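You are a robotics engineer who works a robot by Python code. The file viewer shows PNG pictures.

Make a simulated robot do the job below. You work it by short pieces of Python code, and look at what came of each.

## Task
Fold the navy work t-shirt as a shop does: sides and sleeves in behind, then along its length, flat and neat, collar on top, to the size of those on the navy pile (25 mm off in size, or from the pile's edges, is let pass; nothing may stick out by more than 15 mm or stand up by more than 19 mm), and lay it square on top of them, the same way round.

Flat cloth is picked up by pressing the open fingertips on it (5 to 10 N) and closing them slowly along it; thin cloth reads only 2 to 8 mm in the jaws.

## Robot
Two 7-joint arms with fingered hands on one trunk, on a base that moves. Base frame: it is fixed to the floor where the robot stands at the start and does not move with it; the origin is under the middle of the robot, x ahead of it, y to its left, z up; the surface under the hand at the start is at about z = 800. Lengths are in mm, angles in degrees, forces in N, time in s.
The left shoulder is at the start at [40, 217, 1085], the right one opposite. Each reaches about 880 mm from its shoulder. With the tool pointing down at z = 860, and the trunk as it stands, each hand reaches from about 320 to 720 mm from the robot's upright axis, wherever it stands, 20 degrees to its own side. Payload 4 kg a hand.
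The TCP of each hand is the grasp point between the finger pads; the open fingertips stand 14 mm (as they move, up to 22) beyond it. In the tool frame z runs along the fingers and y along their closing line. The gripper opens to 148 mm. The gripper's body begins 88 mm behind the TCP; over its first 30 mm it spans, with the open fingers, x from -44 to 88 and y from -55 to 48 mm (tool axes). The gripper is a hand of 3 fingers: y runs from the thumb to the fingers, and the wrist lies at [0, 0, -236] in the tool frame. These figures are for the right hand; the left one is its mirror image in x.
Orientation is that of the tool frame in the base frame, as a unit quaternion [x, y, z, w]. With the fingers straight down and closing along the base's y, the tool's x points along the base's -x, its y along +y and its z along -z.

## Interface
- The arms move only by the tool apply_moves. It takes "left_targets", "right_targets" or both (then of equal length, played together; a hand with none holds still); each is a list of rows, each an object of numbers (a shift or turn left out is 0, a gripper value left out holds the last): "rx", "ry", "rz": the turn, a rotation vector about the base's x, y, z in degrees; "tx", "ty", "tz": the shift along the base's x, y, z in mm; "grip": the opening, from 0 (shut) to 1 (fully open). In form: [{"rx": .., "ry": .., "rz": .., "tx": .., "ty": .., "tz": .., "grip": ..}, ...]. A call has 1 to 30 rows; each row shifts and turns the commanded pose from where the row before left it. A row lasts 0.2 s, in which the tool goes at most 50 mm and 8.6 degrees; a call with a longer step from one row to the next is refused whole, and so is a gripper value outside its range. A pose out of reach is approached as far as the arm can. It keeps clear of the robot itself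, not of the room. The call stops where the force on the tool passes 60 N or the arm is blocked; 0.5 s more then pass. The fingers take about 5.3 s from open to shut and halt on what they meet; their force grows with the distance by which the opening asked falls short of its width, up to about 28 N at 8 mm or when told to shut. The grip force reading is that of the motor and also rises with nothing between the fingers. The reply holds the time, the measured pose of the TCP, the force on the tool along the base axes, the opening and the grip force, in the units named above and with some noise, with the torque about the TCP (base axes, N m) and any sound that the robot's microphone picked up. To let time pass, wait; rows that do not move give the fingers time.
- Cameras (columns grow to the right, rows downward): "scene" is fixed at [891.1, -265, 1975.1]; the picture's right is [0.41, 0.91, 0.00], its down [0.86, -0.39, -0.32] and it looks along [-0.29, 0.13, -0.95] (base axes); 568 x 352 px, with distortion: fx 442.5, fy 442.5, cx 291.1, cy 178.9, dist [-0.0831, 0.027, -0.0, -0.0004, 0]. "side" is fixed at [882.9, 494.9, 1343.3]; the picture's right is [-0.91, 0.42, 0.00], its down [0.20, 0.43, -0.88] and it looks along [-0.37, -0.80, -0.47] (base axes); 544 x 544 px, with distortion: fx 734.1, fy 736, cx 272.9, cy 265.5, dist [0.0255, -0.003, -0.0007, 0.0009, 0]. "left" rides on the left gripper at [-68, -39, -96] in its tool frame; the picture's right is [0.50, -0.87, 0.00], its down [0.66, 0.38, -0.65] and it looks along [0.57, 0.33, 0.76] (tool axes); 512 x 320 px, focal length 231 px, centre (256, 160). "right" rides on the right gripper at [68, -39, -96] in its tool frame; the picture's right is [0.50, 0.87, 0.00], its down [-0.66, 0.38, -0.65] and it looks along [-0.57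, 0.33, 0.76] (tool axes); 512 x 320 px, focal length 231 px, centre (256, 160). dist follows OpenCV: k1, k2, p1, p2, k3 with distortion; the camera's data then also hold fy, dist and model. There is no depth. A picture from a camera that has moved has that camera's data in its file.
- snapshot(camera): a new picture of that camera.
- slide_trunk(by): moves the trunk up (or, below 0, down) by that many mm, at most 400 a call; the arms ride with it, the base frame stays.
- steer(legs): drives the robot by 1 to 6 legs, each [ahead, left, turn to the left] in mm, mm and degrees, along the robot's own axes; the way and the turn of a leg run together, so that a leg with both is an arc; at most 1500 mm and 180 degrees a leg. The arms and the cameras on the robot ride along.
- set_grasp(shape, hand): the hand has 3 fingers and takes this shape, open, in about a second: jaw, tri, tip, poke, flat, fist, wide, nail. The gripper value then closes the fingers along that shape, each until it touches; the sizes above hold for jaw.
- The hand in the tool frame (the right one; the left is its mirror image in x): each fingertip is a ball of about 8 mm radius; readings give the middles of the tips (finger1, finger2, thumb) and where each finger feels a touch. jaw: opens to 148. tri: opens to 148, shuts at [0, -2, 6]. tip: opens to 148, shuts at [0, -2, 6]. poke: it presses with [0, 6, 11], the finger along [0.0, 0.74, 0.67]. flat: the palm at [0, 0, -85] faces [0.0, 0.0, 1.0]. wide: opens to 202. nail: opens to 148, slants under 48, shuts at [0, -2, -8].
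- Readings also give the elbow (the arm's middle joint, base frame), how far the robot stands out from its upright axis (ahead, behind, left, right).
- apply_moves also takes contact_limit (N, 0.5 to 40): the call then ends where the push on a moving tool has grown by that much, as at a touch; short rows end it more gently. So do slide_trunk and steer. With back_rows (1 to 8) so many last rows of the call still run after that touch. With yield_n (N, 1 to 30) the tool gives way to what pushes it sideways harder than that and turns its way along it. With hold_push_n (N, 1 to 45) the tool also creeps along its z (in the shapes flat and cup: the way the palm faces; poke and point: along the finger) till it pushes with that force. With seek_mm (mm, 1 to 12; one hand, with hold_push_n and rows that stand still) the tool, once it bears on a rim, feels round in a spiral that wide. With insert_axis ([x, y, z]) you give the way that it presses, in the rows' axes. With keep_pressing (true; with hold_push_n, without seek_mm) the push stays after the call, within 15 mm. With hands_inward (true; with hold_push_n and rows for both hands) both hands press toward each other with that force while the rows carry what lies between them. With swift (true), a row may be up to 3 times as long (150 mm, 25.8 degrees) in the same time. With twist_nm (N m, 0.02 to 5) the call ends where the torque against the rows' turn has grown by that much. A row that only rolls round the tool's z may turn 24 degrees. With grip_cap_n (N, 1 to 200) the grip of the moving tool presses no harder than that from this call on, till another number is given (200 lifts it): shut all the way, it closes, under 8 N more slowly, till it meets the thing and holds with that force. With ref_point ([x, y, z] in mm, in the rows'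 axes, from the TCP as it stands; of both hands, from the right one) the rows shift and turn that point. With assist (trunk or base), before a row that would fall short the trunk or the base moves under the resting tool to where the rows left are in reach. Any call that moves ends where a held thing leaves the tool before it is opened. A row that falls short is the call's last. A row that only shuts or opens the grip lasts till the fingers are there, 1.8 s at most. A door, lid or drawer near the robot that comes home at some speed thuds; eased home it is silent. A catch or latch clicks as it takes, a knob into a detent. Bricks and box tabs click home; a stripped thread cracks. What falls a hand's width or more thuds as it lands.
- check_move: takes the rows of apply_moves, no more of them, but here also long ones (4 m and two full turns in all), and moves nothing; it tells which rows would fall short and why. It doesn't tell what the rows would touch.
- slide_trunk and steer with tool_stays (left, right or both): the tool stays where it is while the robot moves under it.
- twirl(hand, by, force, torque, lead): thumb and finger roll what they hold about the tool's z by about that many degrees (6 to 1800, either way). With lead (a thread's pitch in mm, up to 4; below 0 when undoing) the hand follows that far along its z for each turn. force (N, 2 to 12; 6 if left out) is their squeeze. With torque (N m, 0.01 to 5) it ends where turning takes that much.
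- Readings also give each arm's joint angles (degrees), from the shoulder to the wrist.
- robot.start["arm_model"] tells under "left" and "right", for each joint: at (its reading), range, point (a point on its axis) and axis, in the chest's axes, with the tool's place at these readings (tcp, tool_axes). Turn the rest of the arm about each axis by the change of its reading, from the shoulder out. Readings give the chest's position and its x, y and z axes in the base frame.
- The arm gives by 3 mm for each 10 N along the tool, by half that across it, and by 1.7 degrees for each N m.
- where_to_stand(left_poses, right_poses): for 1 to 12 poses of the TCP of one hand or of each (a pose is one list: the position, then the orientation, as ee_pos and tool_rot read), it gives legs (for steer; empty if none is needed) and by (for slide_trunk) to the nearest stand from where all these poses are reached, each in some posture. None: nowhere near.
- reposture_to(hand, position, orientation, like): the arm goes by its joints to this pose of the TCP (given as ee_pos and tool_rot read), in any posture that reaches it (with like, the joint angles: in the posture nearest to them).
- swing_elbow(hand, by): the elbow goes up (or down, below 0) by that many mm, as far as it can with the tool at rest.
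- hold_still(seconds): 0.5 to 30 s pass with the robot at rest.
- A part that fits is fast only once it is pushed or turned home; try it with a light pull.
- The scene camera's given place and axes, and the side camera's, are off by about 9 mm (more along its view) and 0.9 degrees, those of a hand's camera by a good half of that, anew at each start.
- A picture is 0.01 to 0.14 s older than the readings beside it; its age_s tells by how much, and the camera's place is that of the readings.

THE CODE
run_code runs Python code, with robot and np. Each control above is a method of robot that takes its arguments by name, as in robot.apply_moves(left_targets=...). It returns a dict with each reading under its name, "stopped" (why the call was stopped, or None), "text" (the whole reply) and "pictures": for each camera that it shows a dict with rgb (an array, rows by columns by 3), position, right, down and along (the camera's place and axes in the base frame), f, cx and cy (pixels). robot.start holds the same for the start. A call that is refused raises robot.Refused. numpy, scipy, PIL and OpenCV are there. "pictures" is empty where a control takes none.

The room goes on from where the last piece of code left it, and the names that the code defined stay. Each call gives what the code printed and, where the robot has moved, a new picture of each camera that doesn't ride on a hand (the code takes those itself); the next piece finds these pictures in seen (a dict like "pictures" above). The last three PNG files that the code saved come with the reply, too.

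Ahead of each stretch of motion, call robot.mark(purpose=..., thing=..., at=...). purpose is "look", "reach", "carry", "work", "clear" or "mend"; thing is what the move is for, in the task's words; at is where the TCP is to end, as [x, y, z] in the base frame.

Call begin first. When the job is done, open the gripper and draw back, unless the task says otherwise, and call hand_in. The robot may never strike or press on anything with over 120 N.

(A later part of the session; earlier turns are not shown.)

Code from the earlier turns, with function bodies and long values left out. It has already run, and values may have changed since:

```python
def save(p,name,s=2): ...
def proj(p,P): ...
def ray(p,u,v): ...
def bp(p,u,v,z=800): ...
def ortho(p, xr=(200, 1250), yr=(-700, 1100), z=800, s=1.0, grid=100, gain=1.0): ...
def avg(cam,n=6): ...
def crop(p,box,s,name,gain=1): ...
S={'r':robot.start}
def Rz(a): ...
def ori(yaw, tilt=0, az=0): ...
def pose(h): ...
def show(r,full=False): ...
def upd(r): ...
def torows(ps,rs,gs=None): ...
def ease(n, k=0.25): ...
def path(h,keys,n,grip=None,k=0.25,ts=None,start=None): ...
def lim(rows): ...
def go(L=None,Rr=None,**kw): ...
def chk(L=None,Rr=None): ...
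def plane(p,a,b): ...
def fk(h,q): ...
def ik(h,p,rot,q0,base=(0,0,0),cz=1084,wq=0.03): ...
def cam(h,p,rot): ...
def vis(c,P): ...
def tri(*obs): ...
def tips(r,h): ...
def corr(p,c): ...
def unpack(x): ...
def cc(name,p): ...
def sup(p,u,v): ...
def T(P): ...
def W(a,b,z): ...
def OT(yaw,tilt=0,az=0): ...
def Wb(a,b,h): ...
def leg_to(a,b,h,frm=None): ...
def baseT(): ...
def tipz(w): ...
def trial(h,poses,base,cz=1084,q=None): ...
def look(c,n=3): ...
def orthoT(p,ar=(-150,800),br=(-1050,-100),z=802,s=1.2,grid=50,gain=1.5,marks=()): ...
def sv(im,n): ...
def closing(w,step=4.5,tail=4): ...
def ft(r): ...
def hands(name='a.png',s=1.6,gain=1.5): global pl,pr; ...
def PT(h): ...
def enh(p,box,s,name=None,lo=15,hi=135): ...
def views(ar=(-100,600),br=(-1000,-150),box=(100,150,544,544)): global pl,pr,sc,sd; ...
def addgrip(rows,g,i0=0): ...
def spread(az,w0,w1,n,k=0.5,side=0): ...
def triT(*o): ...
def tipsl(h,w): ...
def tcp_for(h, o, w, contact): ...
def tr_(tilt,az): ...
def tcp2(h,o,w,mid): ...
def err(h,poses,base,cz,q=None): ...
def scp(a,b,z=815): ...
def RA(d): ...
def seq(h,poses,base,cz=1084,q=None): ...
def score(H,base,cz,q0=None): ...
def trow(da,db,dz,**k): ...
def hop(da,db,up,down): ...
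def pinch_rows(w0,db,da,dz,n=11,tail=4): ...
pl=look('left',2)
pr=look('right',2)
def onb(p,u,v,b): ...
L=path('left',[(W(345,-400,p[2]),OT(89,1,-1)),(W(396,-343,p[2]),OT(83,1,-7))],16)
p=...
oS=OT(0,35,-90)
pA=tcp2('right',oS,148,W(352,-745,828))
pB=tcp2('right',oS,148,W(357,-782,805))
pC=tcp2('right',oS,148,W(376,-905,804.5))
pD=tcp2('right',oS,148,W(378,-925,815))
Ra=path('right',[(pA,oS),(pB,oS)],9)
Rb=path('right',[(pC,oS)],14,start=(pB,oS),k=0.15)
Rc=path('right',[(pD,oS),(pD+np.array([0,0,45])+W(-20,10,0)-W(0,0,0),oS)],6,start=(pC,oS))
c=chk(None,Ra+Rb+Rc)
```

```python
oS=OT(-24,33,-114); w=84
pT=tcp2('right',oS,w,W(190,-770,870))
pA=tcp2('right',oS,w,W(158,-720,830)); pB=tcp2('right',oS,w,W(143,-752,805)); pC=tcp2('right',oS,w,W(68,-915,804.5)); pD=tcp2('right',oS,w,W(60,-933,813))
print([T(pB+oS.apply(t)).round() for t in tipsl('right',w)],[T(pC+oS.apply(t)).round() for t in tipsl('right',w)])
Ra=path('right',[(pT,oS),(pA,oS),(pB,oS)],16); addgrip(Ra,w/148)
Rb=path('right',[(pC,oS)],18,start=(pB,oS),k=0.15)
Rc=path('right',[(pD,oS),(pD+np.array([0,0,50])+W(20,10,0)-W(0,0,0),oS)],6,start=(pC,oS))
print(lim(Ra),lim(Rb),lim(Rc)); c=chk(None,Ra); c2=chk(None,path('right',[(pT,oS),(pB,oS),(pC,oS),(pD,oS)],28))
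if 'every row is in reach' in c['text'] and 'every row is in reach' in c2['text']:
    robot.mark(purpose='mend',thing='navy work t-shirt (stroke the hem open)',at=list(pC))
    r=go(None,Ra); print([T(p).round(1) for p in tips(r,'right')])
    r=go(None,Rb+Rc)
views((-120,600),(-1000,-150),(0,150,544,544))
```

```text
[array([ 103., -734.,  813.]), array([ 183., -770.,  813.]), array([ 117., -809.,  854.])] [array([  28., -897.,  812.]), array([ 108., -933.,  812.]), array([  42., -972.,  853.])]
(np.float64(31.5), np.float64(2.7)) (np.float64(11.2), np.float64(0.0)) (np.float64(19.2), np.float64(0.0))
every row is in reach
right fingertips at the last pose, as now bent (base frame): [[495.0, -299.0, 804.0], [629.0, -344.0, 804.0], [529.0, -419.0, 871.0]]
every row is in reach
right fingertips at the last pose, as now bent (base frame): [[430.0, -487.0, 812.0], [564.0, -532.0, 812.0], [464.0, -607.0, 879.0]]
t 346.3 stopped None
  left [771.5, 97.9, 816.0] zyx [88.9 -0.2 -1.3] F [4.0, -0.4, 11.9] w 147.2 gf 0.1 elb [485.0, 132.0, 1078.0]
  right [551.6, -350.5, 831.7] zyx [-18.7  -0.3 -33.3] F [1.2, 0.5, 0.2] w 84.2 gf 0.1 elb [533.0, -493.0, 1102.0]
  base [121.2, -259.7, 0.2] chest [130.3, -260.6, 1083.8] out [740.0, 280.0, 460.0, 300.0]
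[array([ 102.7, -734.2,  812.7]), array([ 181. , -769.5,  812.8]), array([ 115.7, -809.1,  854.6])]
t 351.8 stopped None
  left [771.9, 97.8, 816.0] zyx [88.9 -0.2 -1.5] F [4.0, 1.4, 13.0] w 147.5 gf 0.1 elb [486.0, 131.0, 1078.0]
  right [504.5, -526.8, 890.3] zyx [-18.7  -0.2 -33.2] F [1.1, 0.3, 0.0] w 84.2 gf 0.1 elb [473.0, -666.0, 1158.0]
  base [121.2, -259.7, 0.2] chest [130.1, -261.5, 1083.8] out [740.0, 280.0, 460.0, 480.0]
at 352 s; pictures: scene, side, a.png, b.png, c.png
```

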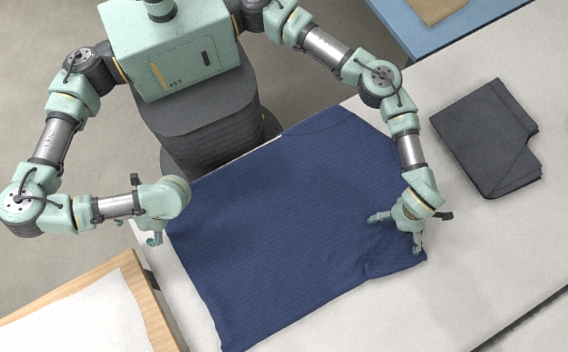

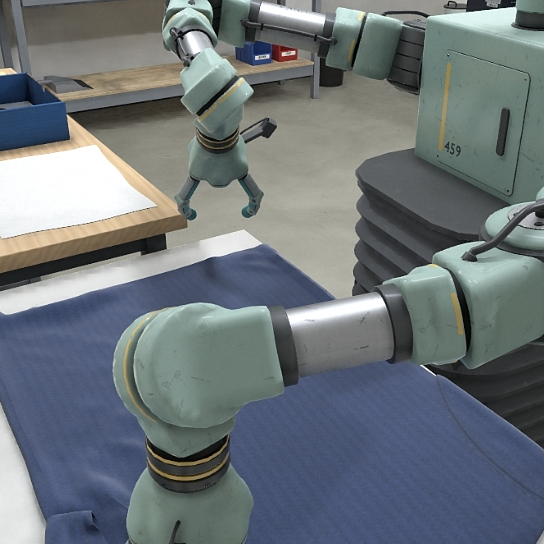

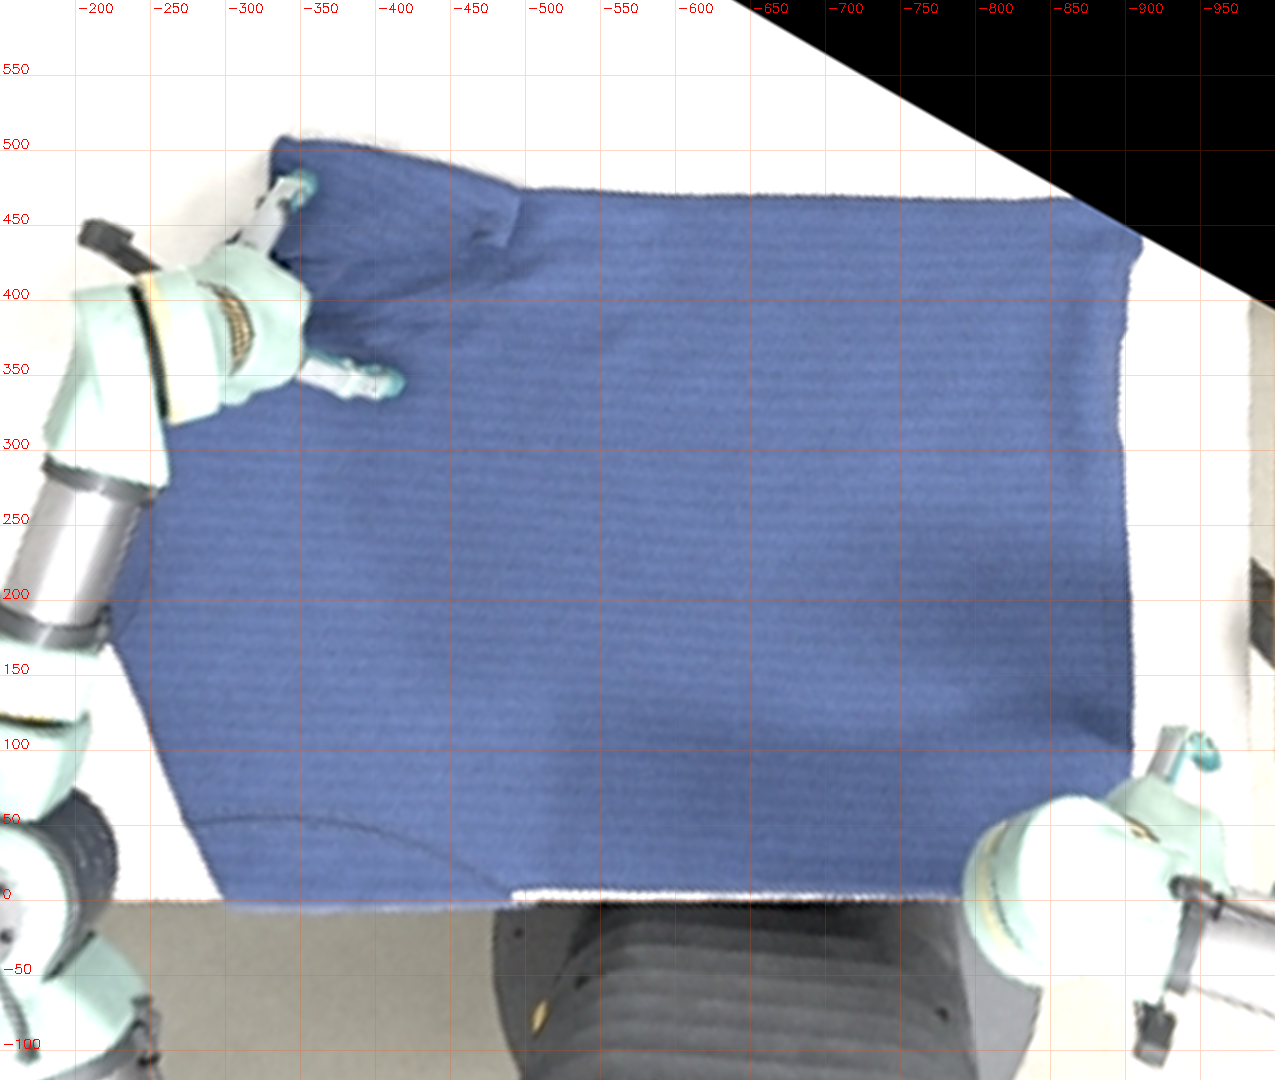

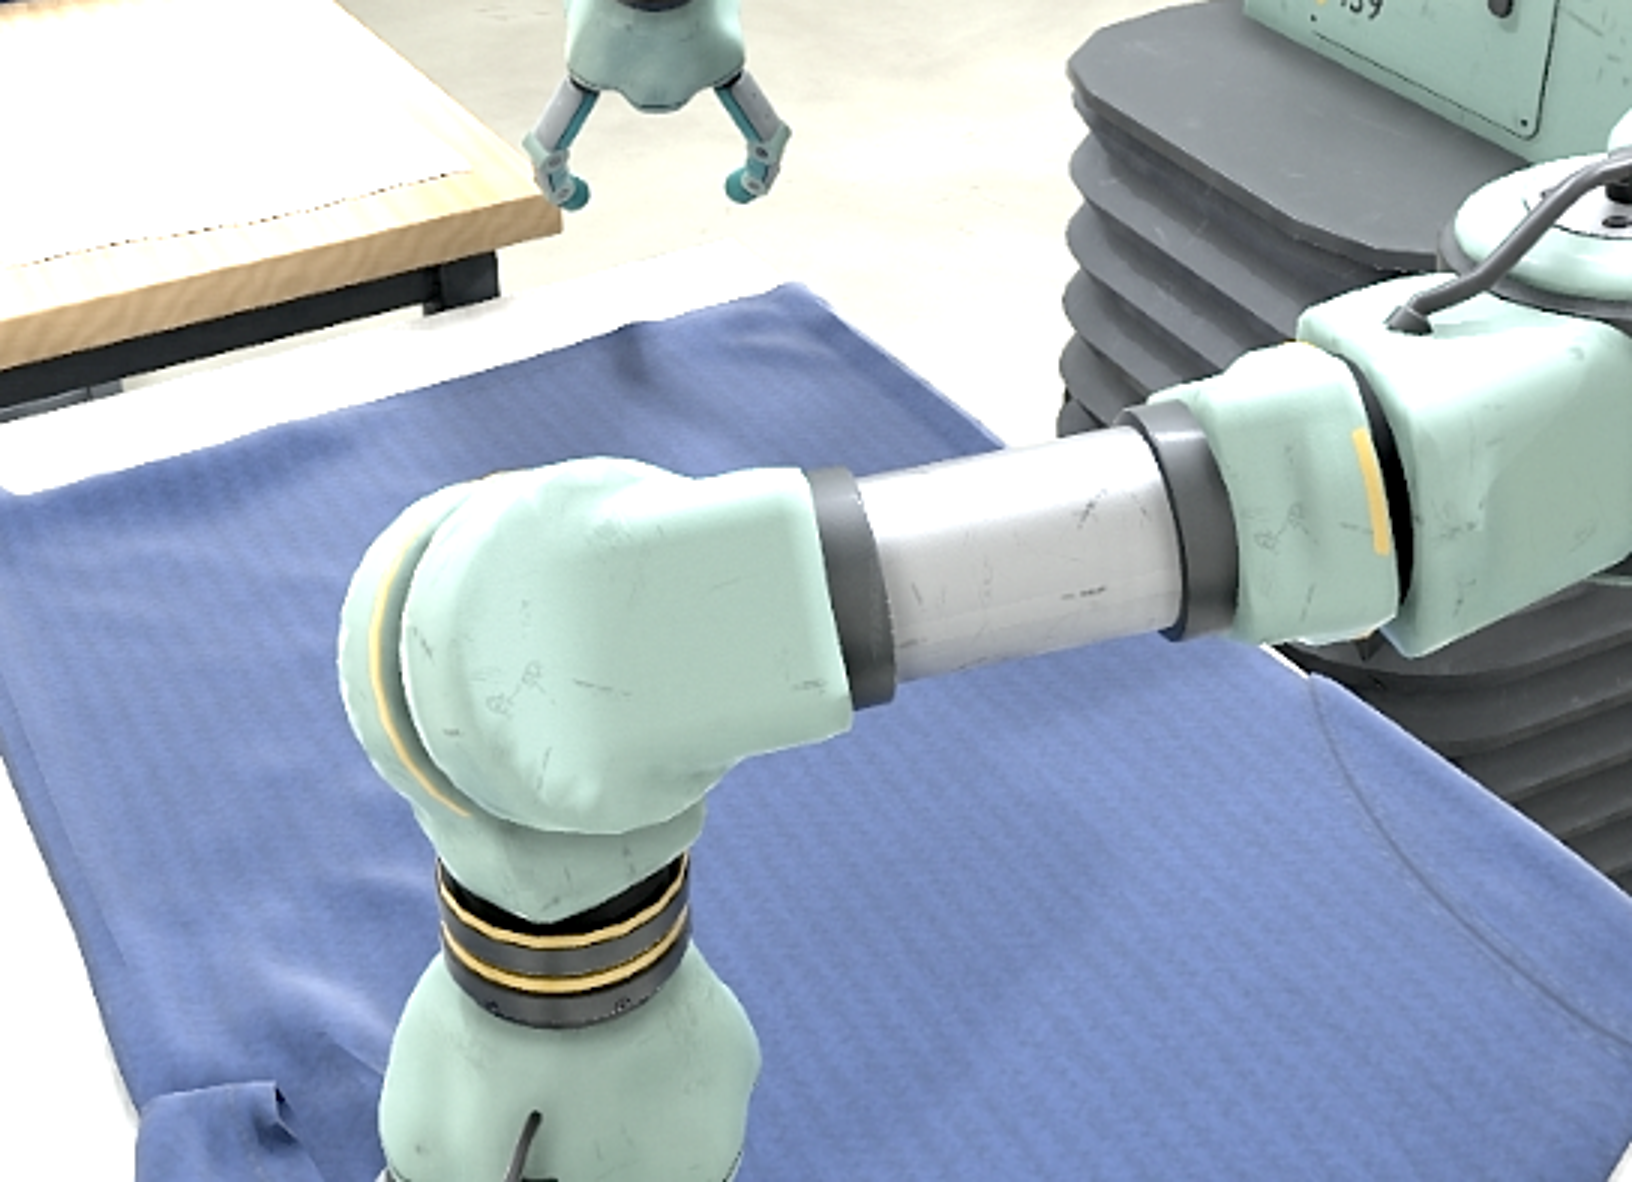

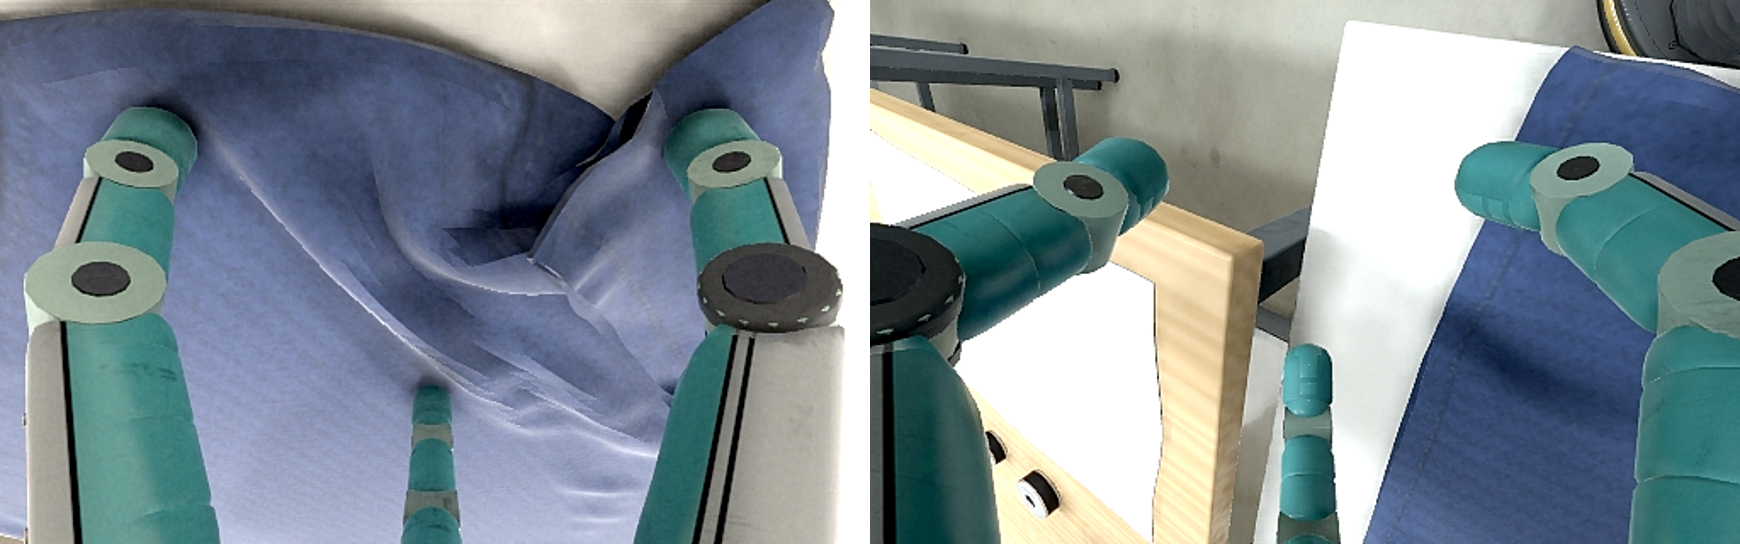

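```python
oR=OT(90,27,0); oL=OT(90,10,0)
pR=tcp2('right',oR,40,W(455,-878,850))
robot.mark(purpose='reach',thing='navy work t-shirt (far cuff and far hem corner)',at=list(pR))
p,o=pose('left')
L=path('left',[(p+np.array([0,0,40]),None),(W(420,-365,875),oL)],22,ts=[0,0.3,1])
addgrip(L,56/148,4)
Rr=path('right',[(W(250,-890,915),OT(30,20,-50)),(pR,oR)],22); addgrip(Rr,40/148)
print(lim(L),lim(Rr)); c=chk(L,Rr)
if 'every row is in reach' in c['text']: go(L,Rr)
views((-120,600),(-1000,-150),(0,250,544,544))
```

```text
(np.float64(8.0), np.float64(0.9)) (np.float64(24.4), np.float64(6.5))
every row is in reach
left fingertips at the last pose, as now bent (base frame): [[749.0, 146.0, 858.0], [762.0, 5.0, 858.0], [876.0, 87.0, 878.0]]
right fingertips at the last pose, as now bent (base frame): [[877.0, -472.0, 853.0], [868.0, -387.0, 853.0], [939.0, -423.0, 887.0]]
t 357.5 stopped None
  left [795.6, 79.0, 871.2] zyx [95.3  0.3 -9. ] F [3.2, 1.7, 5.0] w 55.4 gf 0.0 elb [480.0, 140.0, 1105.0]
  right [892.5, -427.0, 869.8] zyx [ 95.8   0.1 -26.9] F [-3.8, -1.3, 5.2] w 38.9 gf 0.0 elb [526.0, -552.0, 1100.0]
  base [121.2, -259.7, 0.2] chest [132.0, -260.5, 1083.8] out [810.0, 280.0, 460.0, 360.0]
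at 358 s; pictures: scene, side, a.png, b.png, c.png
```

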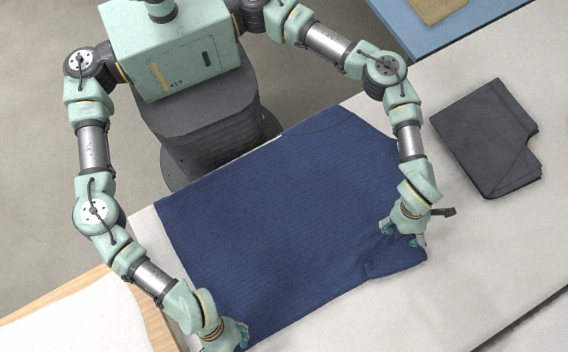

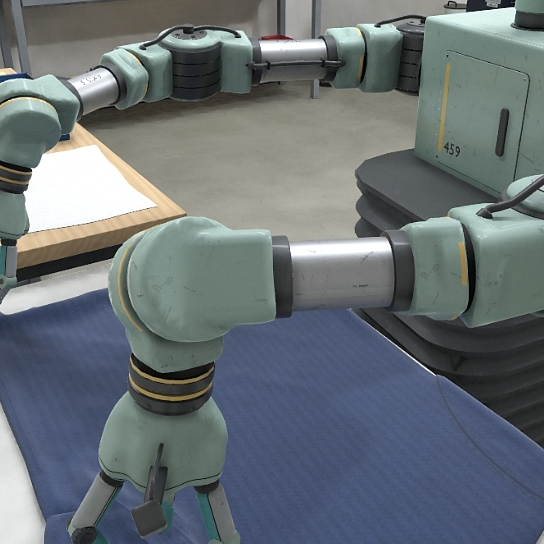

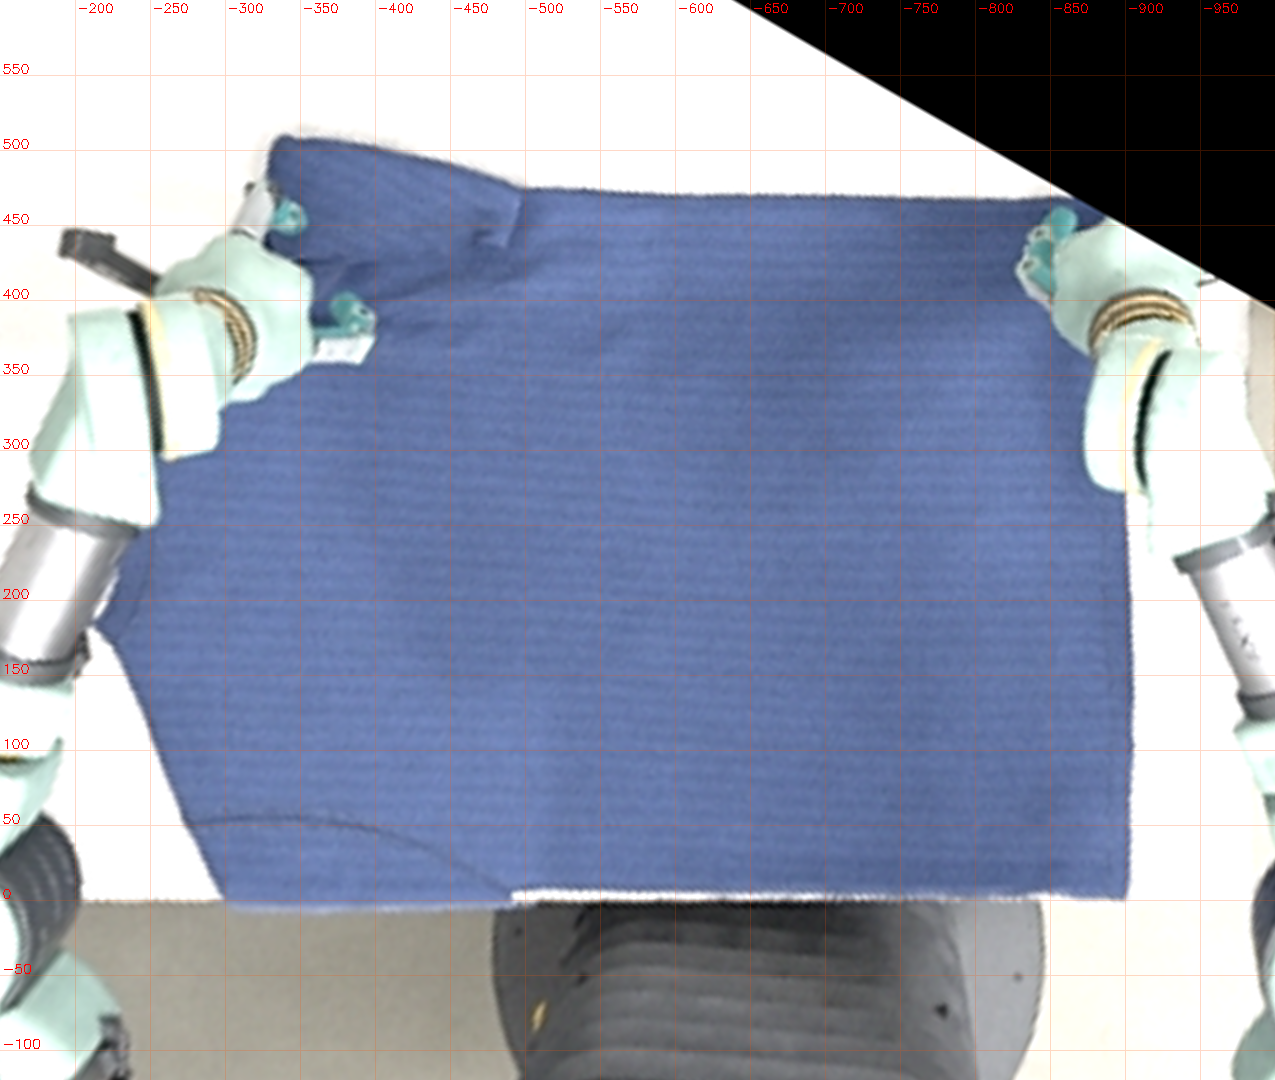

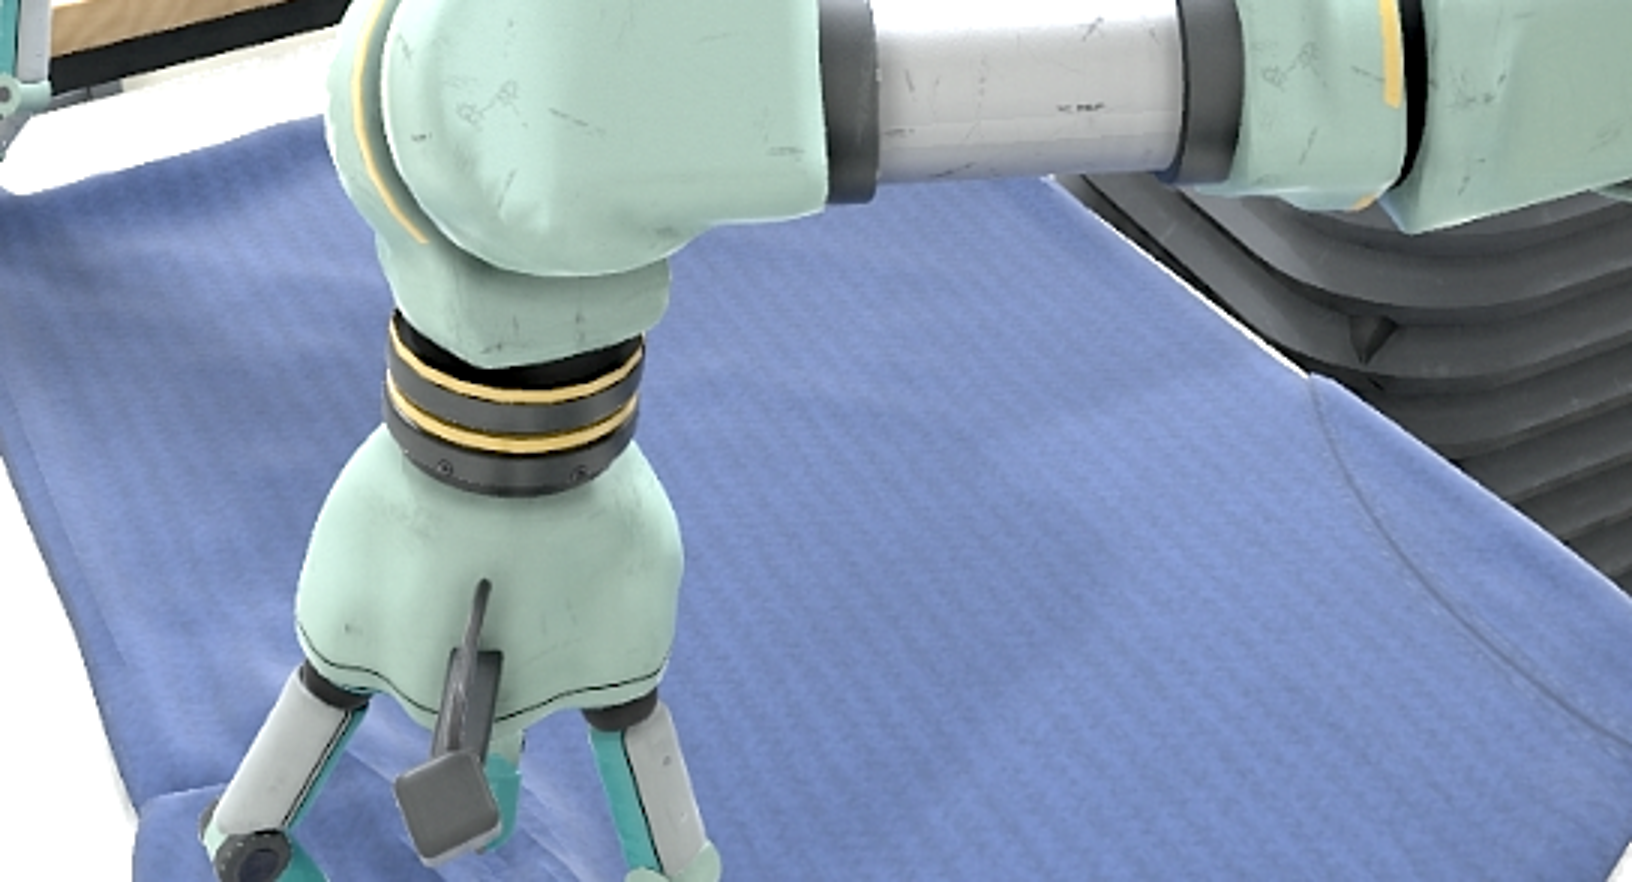

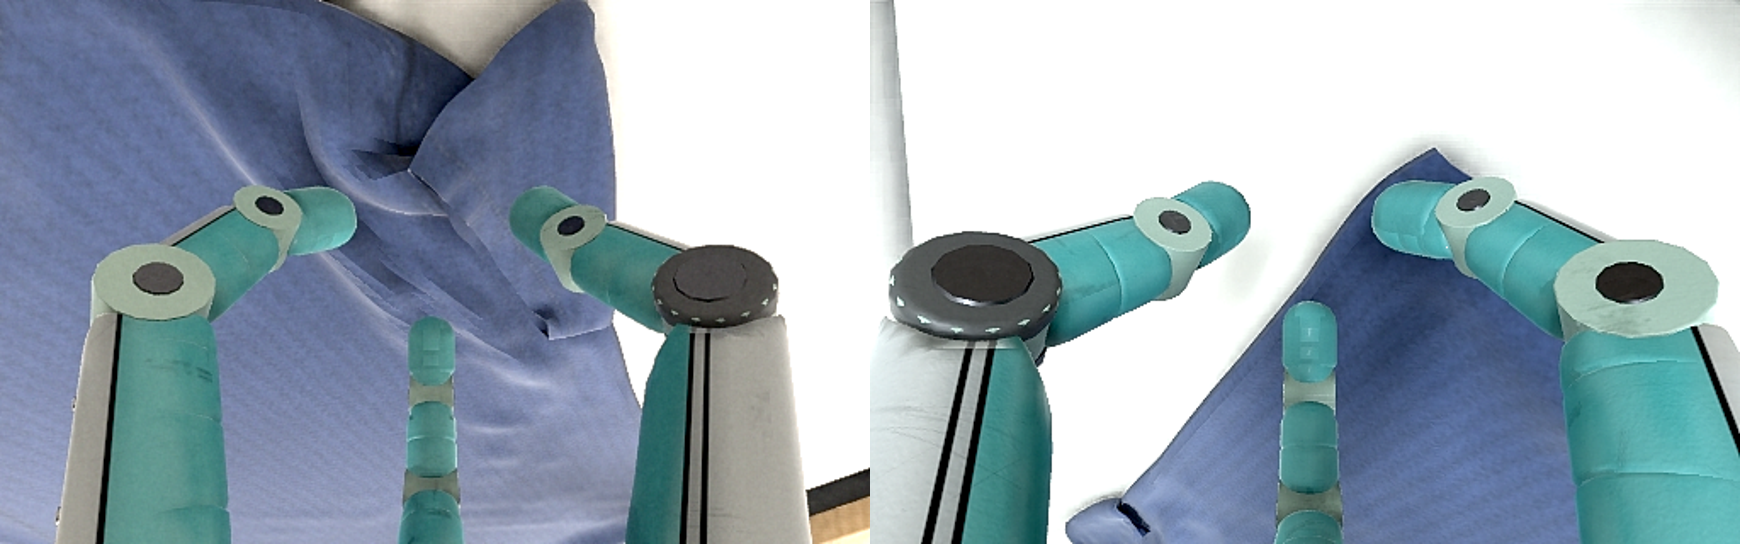

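```python
enh(pl,(150,0,400,220),4.5,'a.png')
for z in (812,820,828):
    print(z,'cuff corner',T(bp(pl,241,100,z)).round(),'top edge',T(bp(pl,250,80,z)).round(),T(bp(pl,265,59,z)).round(),'cuff edge',T(bp(pl,264,127,z)).round())
print('hem corner',T(bp(pr,332,87,804)).round(),T(bp(pr,290,120,804)).round(),T(bp(pr,250,172,804)).round())
q=dict(pl);q['rgb']=(np.clip((pl['rgb']-15.)/150,0,1)**0.8*255).astype(np.uint8)
sv(orthoT(q,(320,540),(-520,-260),z=820,s=4,grid=20,gain=1),'b.png')
q=dict(pr);q['rgb']=(np.clip((pr['rgb']-15.)/170,0,1)**0.8*255).astype(np.uint8)
sv(orthoT(q,(380,520),(-960,-760),z=804,s=4,grid=20,gain=1),'c.png')
```

```text
812 cuff corner [ 423. -352.  812.] top edge [ 436. -344.  812.] [ 451. -338.  812.] cuff edge [ 427. -381.  812.]
820 cuff corner [ 424. -349.  820.] top edge [ 437. -341.  820.] [ 451. -336.  820.] cuff edge [ 428. -376.  820.]
828 cuff corner [ 426. -346.  828.] top edge [ 437. -339.  828.] [ 451. -333.  828.] cuff edge [ 428. -372.  828.]
hem corner [ 461. -911.  804.] [ 468. -877.  804.] [ 468. -819.  804.]
at 358 s; pictures: a.png, b.png, c.png
```

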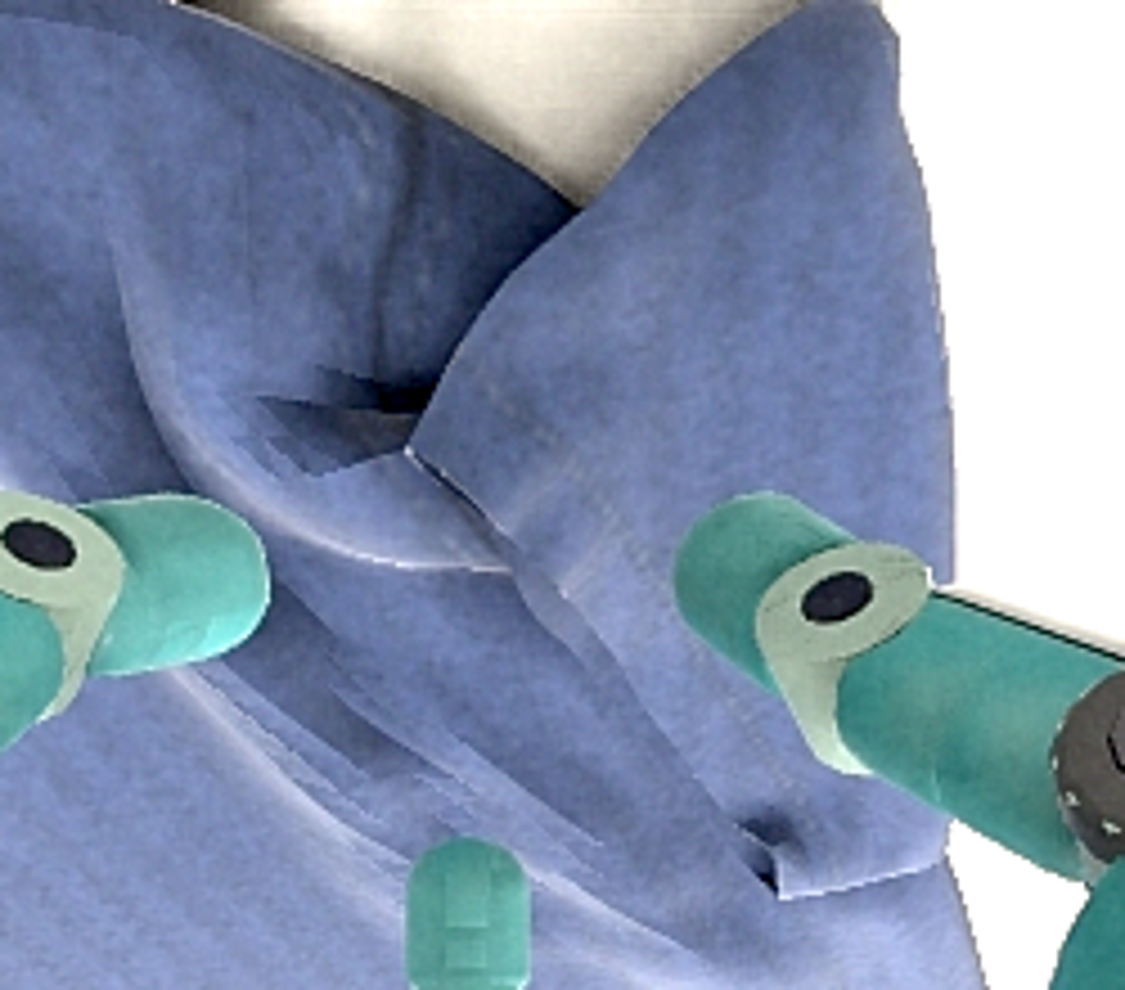

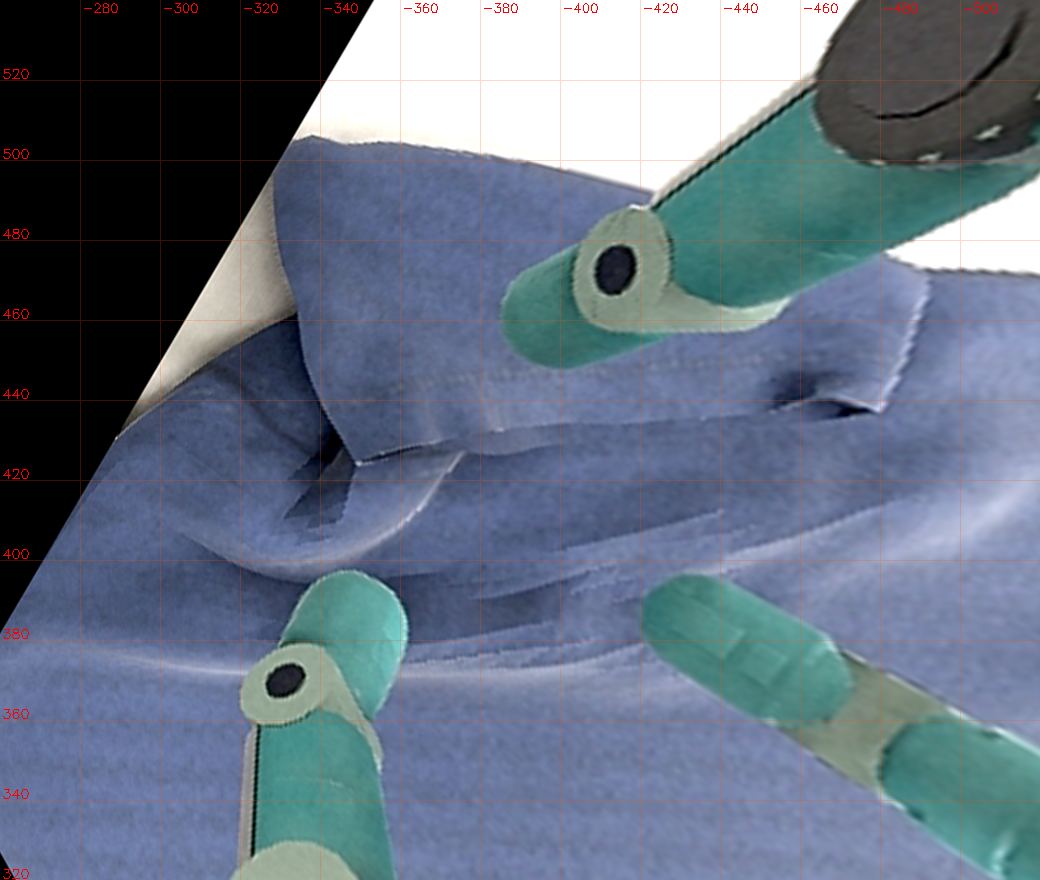

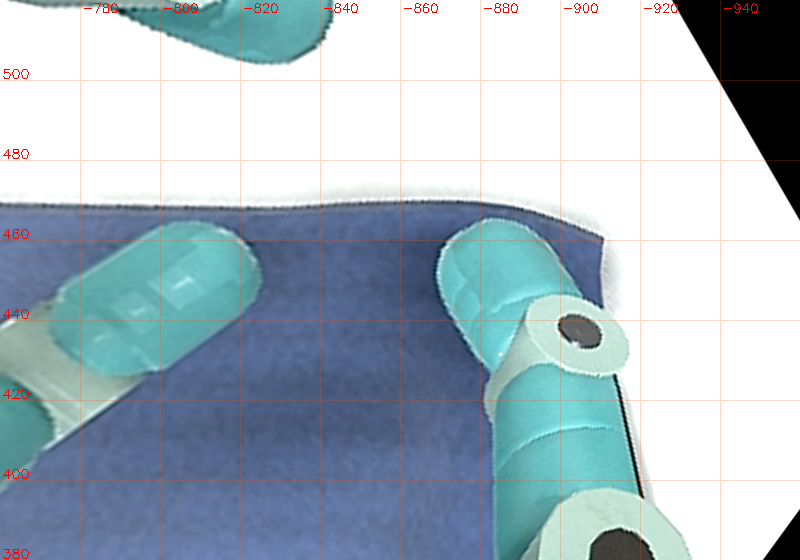

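```python
oL=RA(-6)*OT(90,15,0); oR=OT(90,27,0)
pL=tcp2('left',oL,40,W(446,-344,808.5)); pR=tcp2('right',oR,40,W(458,-877,802.0))
L=path('left',[(pL+np.array([0,0,30]),oL),(pL,oL)],10); addgrip(L,40/148)
Rr=path('right',[(pR+np.array([0,0,22]),oR),(pR,oR)],10); addgrip(Rr,40/148)
L+=[trow(0,0,0)]; Rr+=[trow(0,0,-1.5)]
print(lim(L),lim(Rr)); c=chk(L,Rr)
if 'every row is in reach' in c['text']:
    robot.mark(purpose='reach',thing='navy work t-shirt (far cuff and far hem corner)',at=list(pL))
    r=go(L,Rr)
    for h in ('left','right'): print([T(p).round(1) for p in tips(r,h)])
pl=look('left',2);pr=look('right',2)
sv(np.hstack([enh(pl,(130,20,400,280),3,hi=170),enh(pr,(130,20,400,280),3,lo=30,hi=210)]),'c.png')
```

```text
(np.float64(12.2), np.float64(1.7)) (np.float64(5.9), np.float64(0.1))
every row is in reach
left fingertips at the last pose, as now bent (base frame): [[812.0, 133.0, 813.0], [819.0, 71.0, 818.0], [867.0, 109.0, 829.0]]
right fingertips at the last pose, as now bent (base frame): [[886.0, -452.0, 808.0], [881.0, -404.0, 808.0], [920.0, -424.0, 827.0]]
t 360.0 stopped None
  left [831.5, 104.2, 825.8] zyx [ 95.9   5.8 -15.1] F [3.1, 2.2, 5.1] w 39.6 gf 0.1 elb [484.0, 134.0, 1066.0]
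  right [893.4, -426.4, 822.8] zyx [ 95.8   0.1 -27. ] F [-4.1, -2.0, 8.7] w 38.9 gf 0.3 elb [527.0, -547.0, 1072.0]
  base [121.2, -259.7, 0.2] chest [131.4, -260.3, 1083.8] out [810.0, 280.0, 470.0, 360.0]
[array([ 444.5, -319.9,  813.4]), array([ 445.7, -367.9,  818.9]), array([ 486. , -342.2,  827.1])]
[array([ 459. , -901.3,  811.3]), array([ 458.3, -853.2,  811.1]), array([ 494.9, -876.1,  830.2])]
at 360 s; pictures: scene, side, c.png
```

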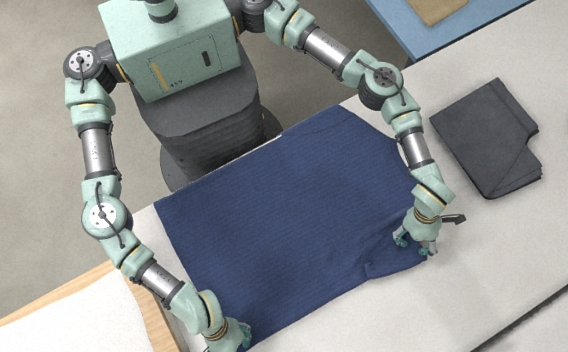

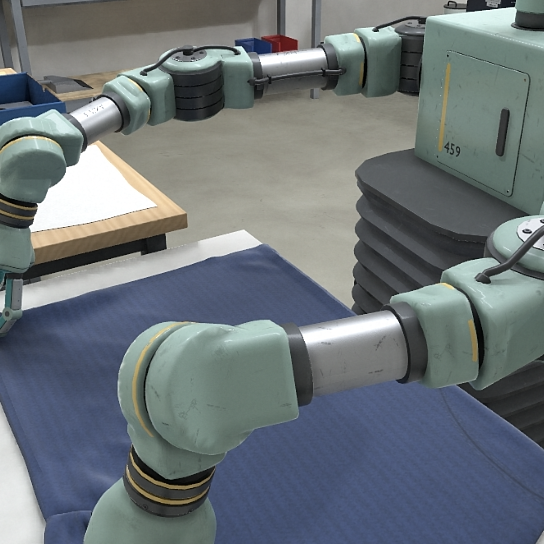

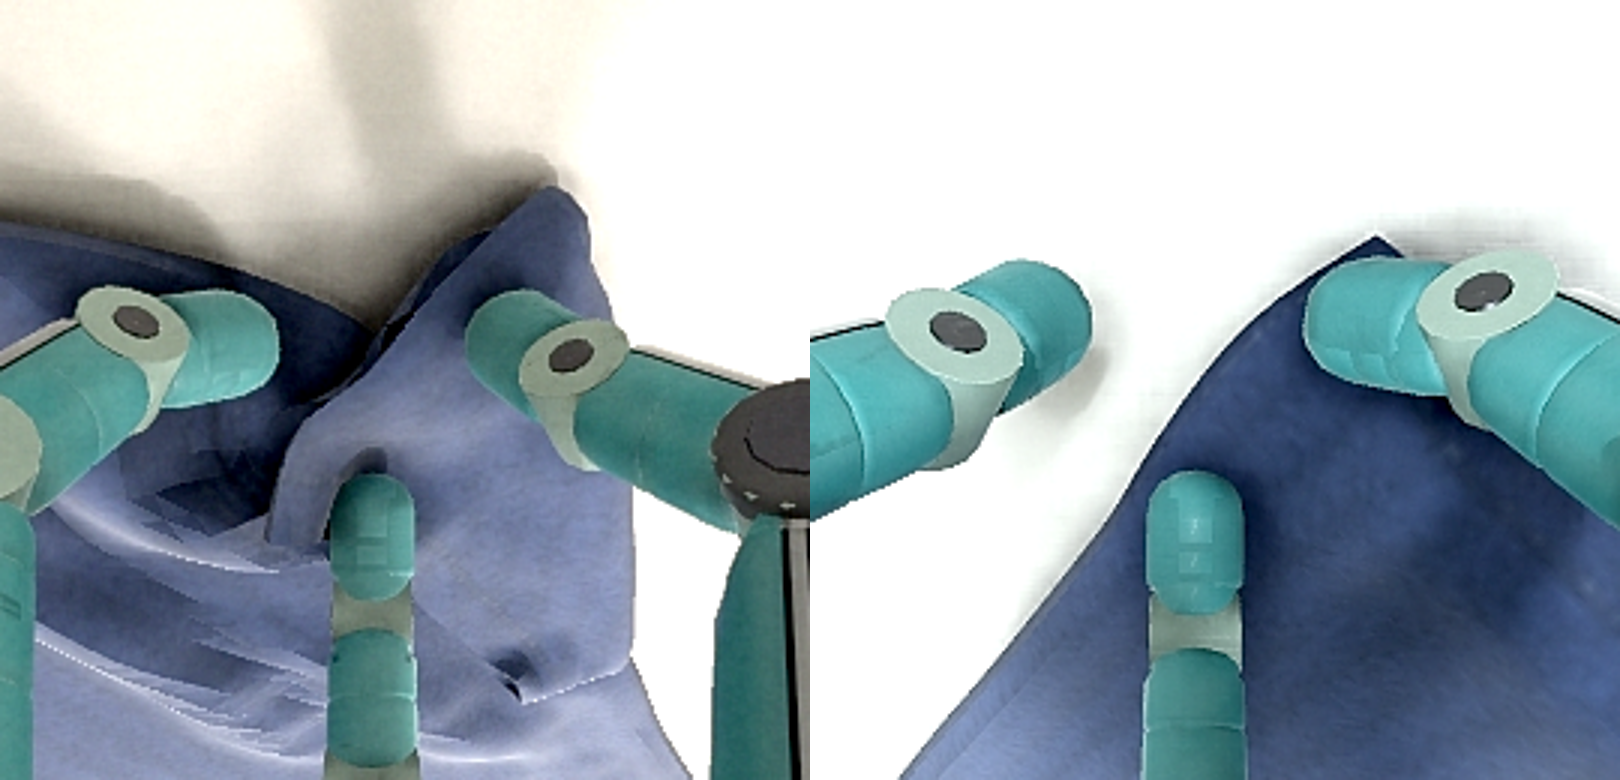

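```python
L=[trow(0,0,0,grip=40/148)]+pinch_rows(40,-13,-6,-1.5,n=7)
Rr=[trow(0,0,-1.5,grip=40/148)]+pinch_rows(40,10,-6,-4.0,n=7)
robot.mark(purpose='work',thing='navy work t-shirt (far side fold)',at=list(W(440,-355,875)))
r=go(L,Rr)
up=[trow(0,0,0,grip=0)]*2
r=go(up+[trow(0,0,6),trow(0,0,14),trow(0,0,18),trow(0,0,14),trow(0,0,6)],up+[trow(-1,0,5),trow(-3,0,10),trow(-5,0,14),trow(-4,0,10),trow(-2,0,4)])
views((-120,600),(-1000,-150),(0,250,544,544))
```

```text
t 362.8 stopped None
  left [827.4, 91.1, 824.1] zyx [ 95.9   5.8 -15.1] F [2.9, 2.3, 5.1] w 11.9 gf 28.0 elb [481.0, 139.0, 1065.0]
  right [885.7, -417.5, 814.6] zyx [ 95.8   0.1 -27. ] F [-3.8, -1.7, 7.0] w 13.2 gf 28.9 elb [526.0, -551.0, 1069.0]
  base [121.2, -259.7, 0.2] chest [131.7, -260.4, 1083.8] out [800.0, 280.0, 460.0, 360.0]
t 364.7 stopped None
  left [826.8, 90.9, 881.5] zyx [ 95.9   5.8 -15.1] F [2.9, 2.2, 4.8] w 11.9 gf 28.2 elb [480.0, 141.0, 1098.0]
  right [871.2, -419.2, 856.8] zyx [ 95.8   0.1 -27. ] F [-3.6, -1.9, 5.2] w 13.2 gf 28.3 elb [521.0, -574.0, 1099.0]
  base [121.2, -259.7, 0.2] chest [131.8, -260.5, 1083.8] out [780.0, 280.0, 460.0, 390.0]
at 365 s; pictures: scene, side, a.png, b.png, c.png
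```

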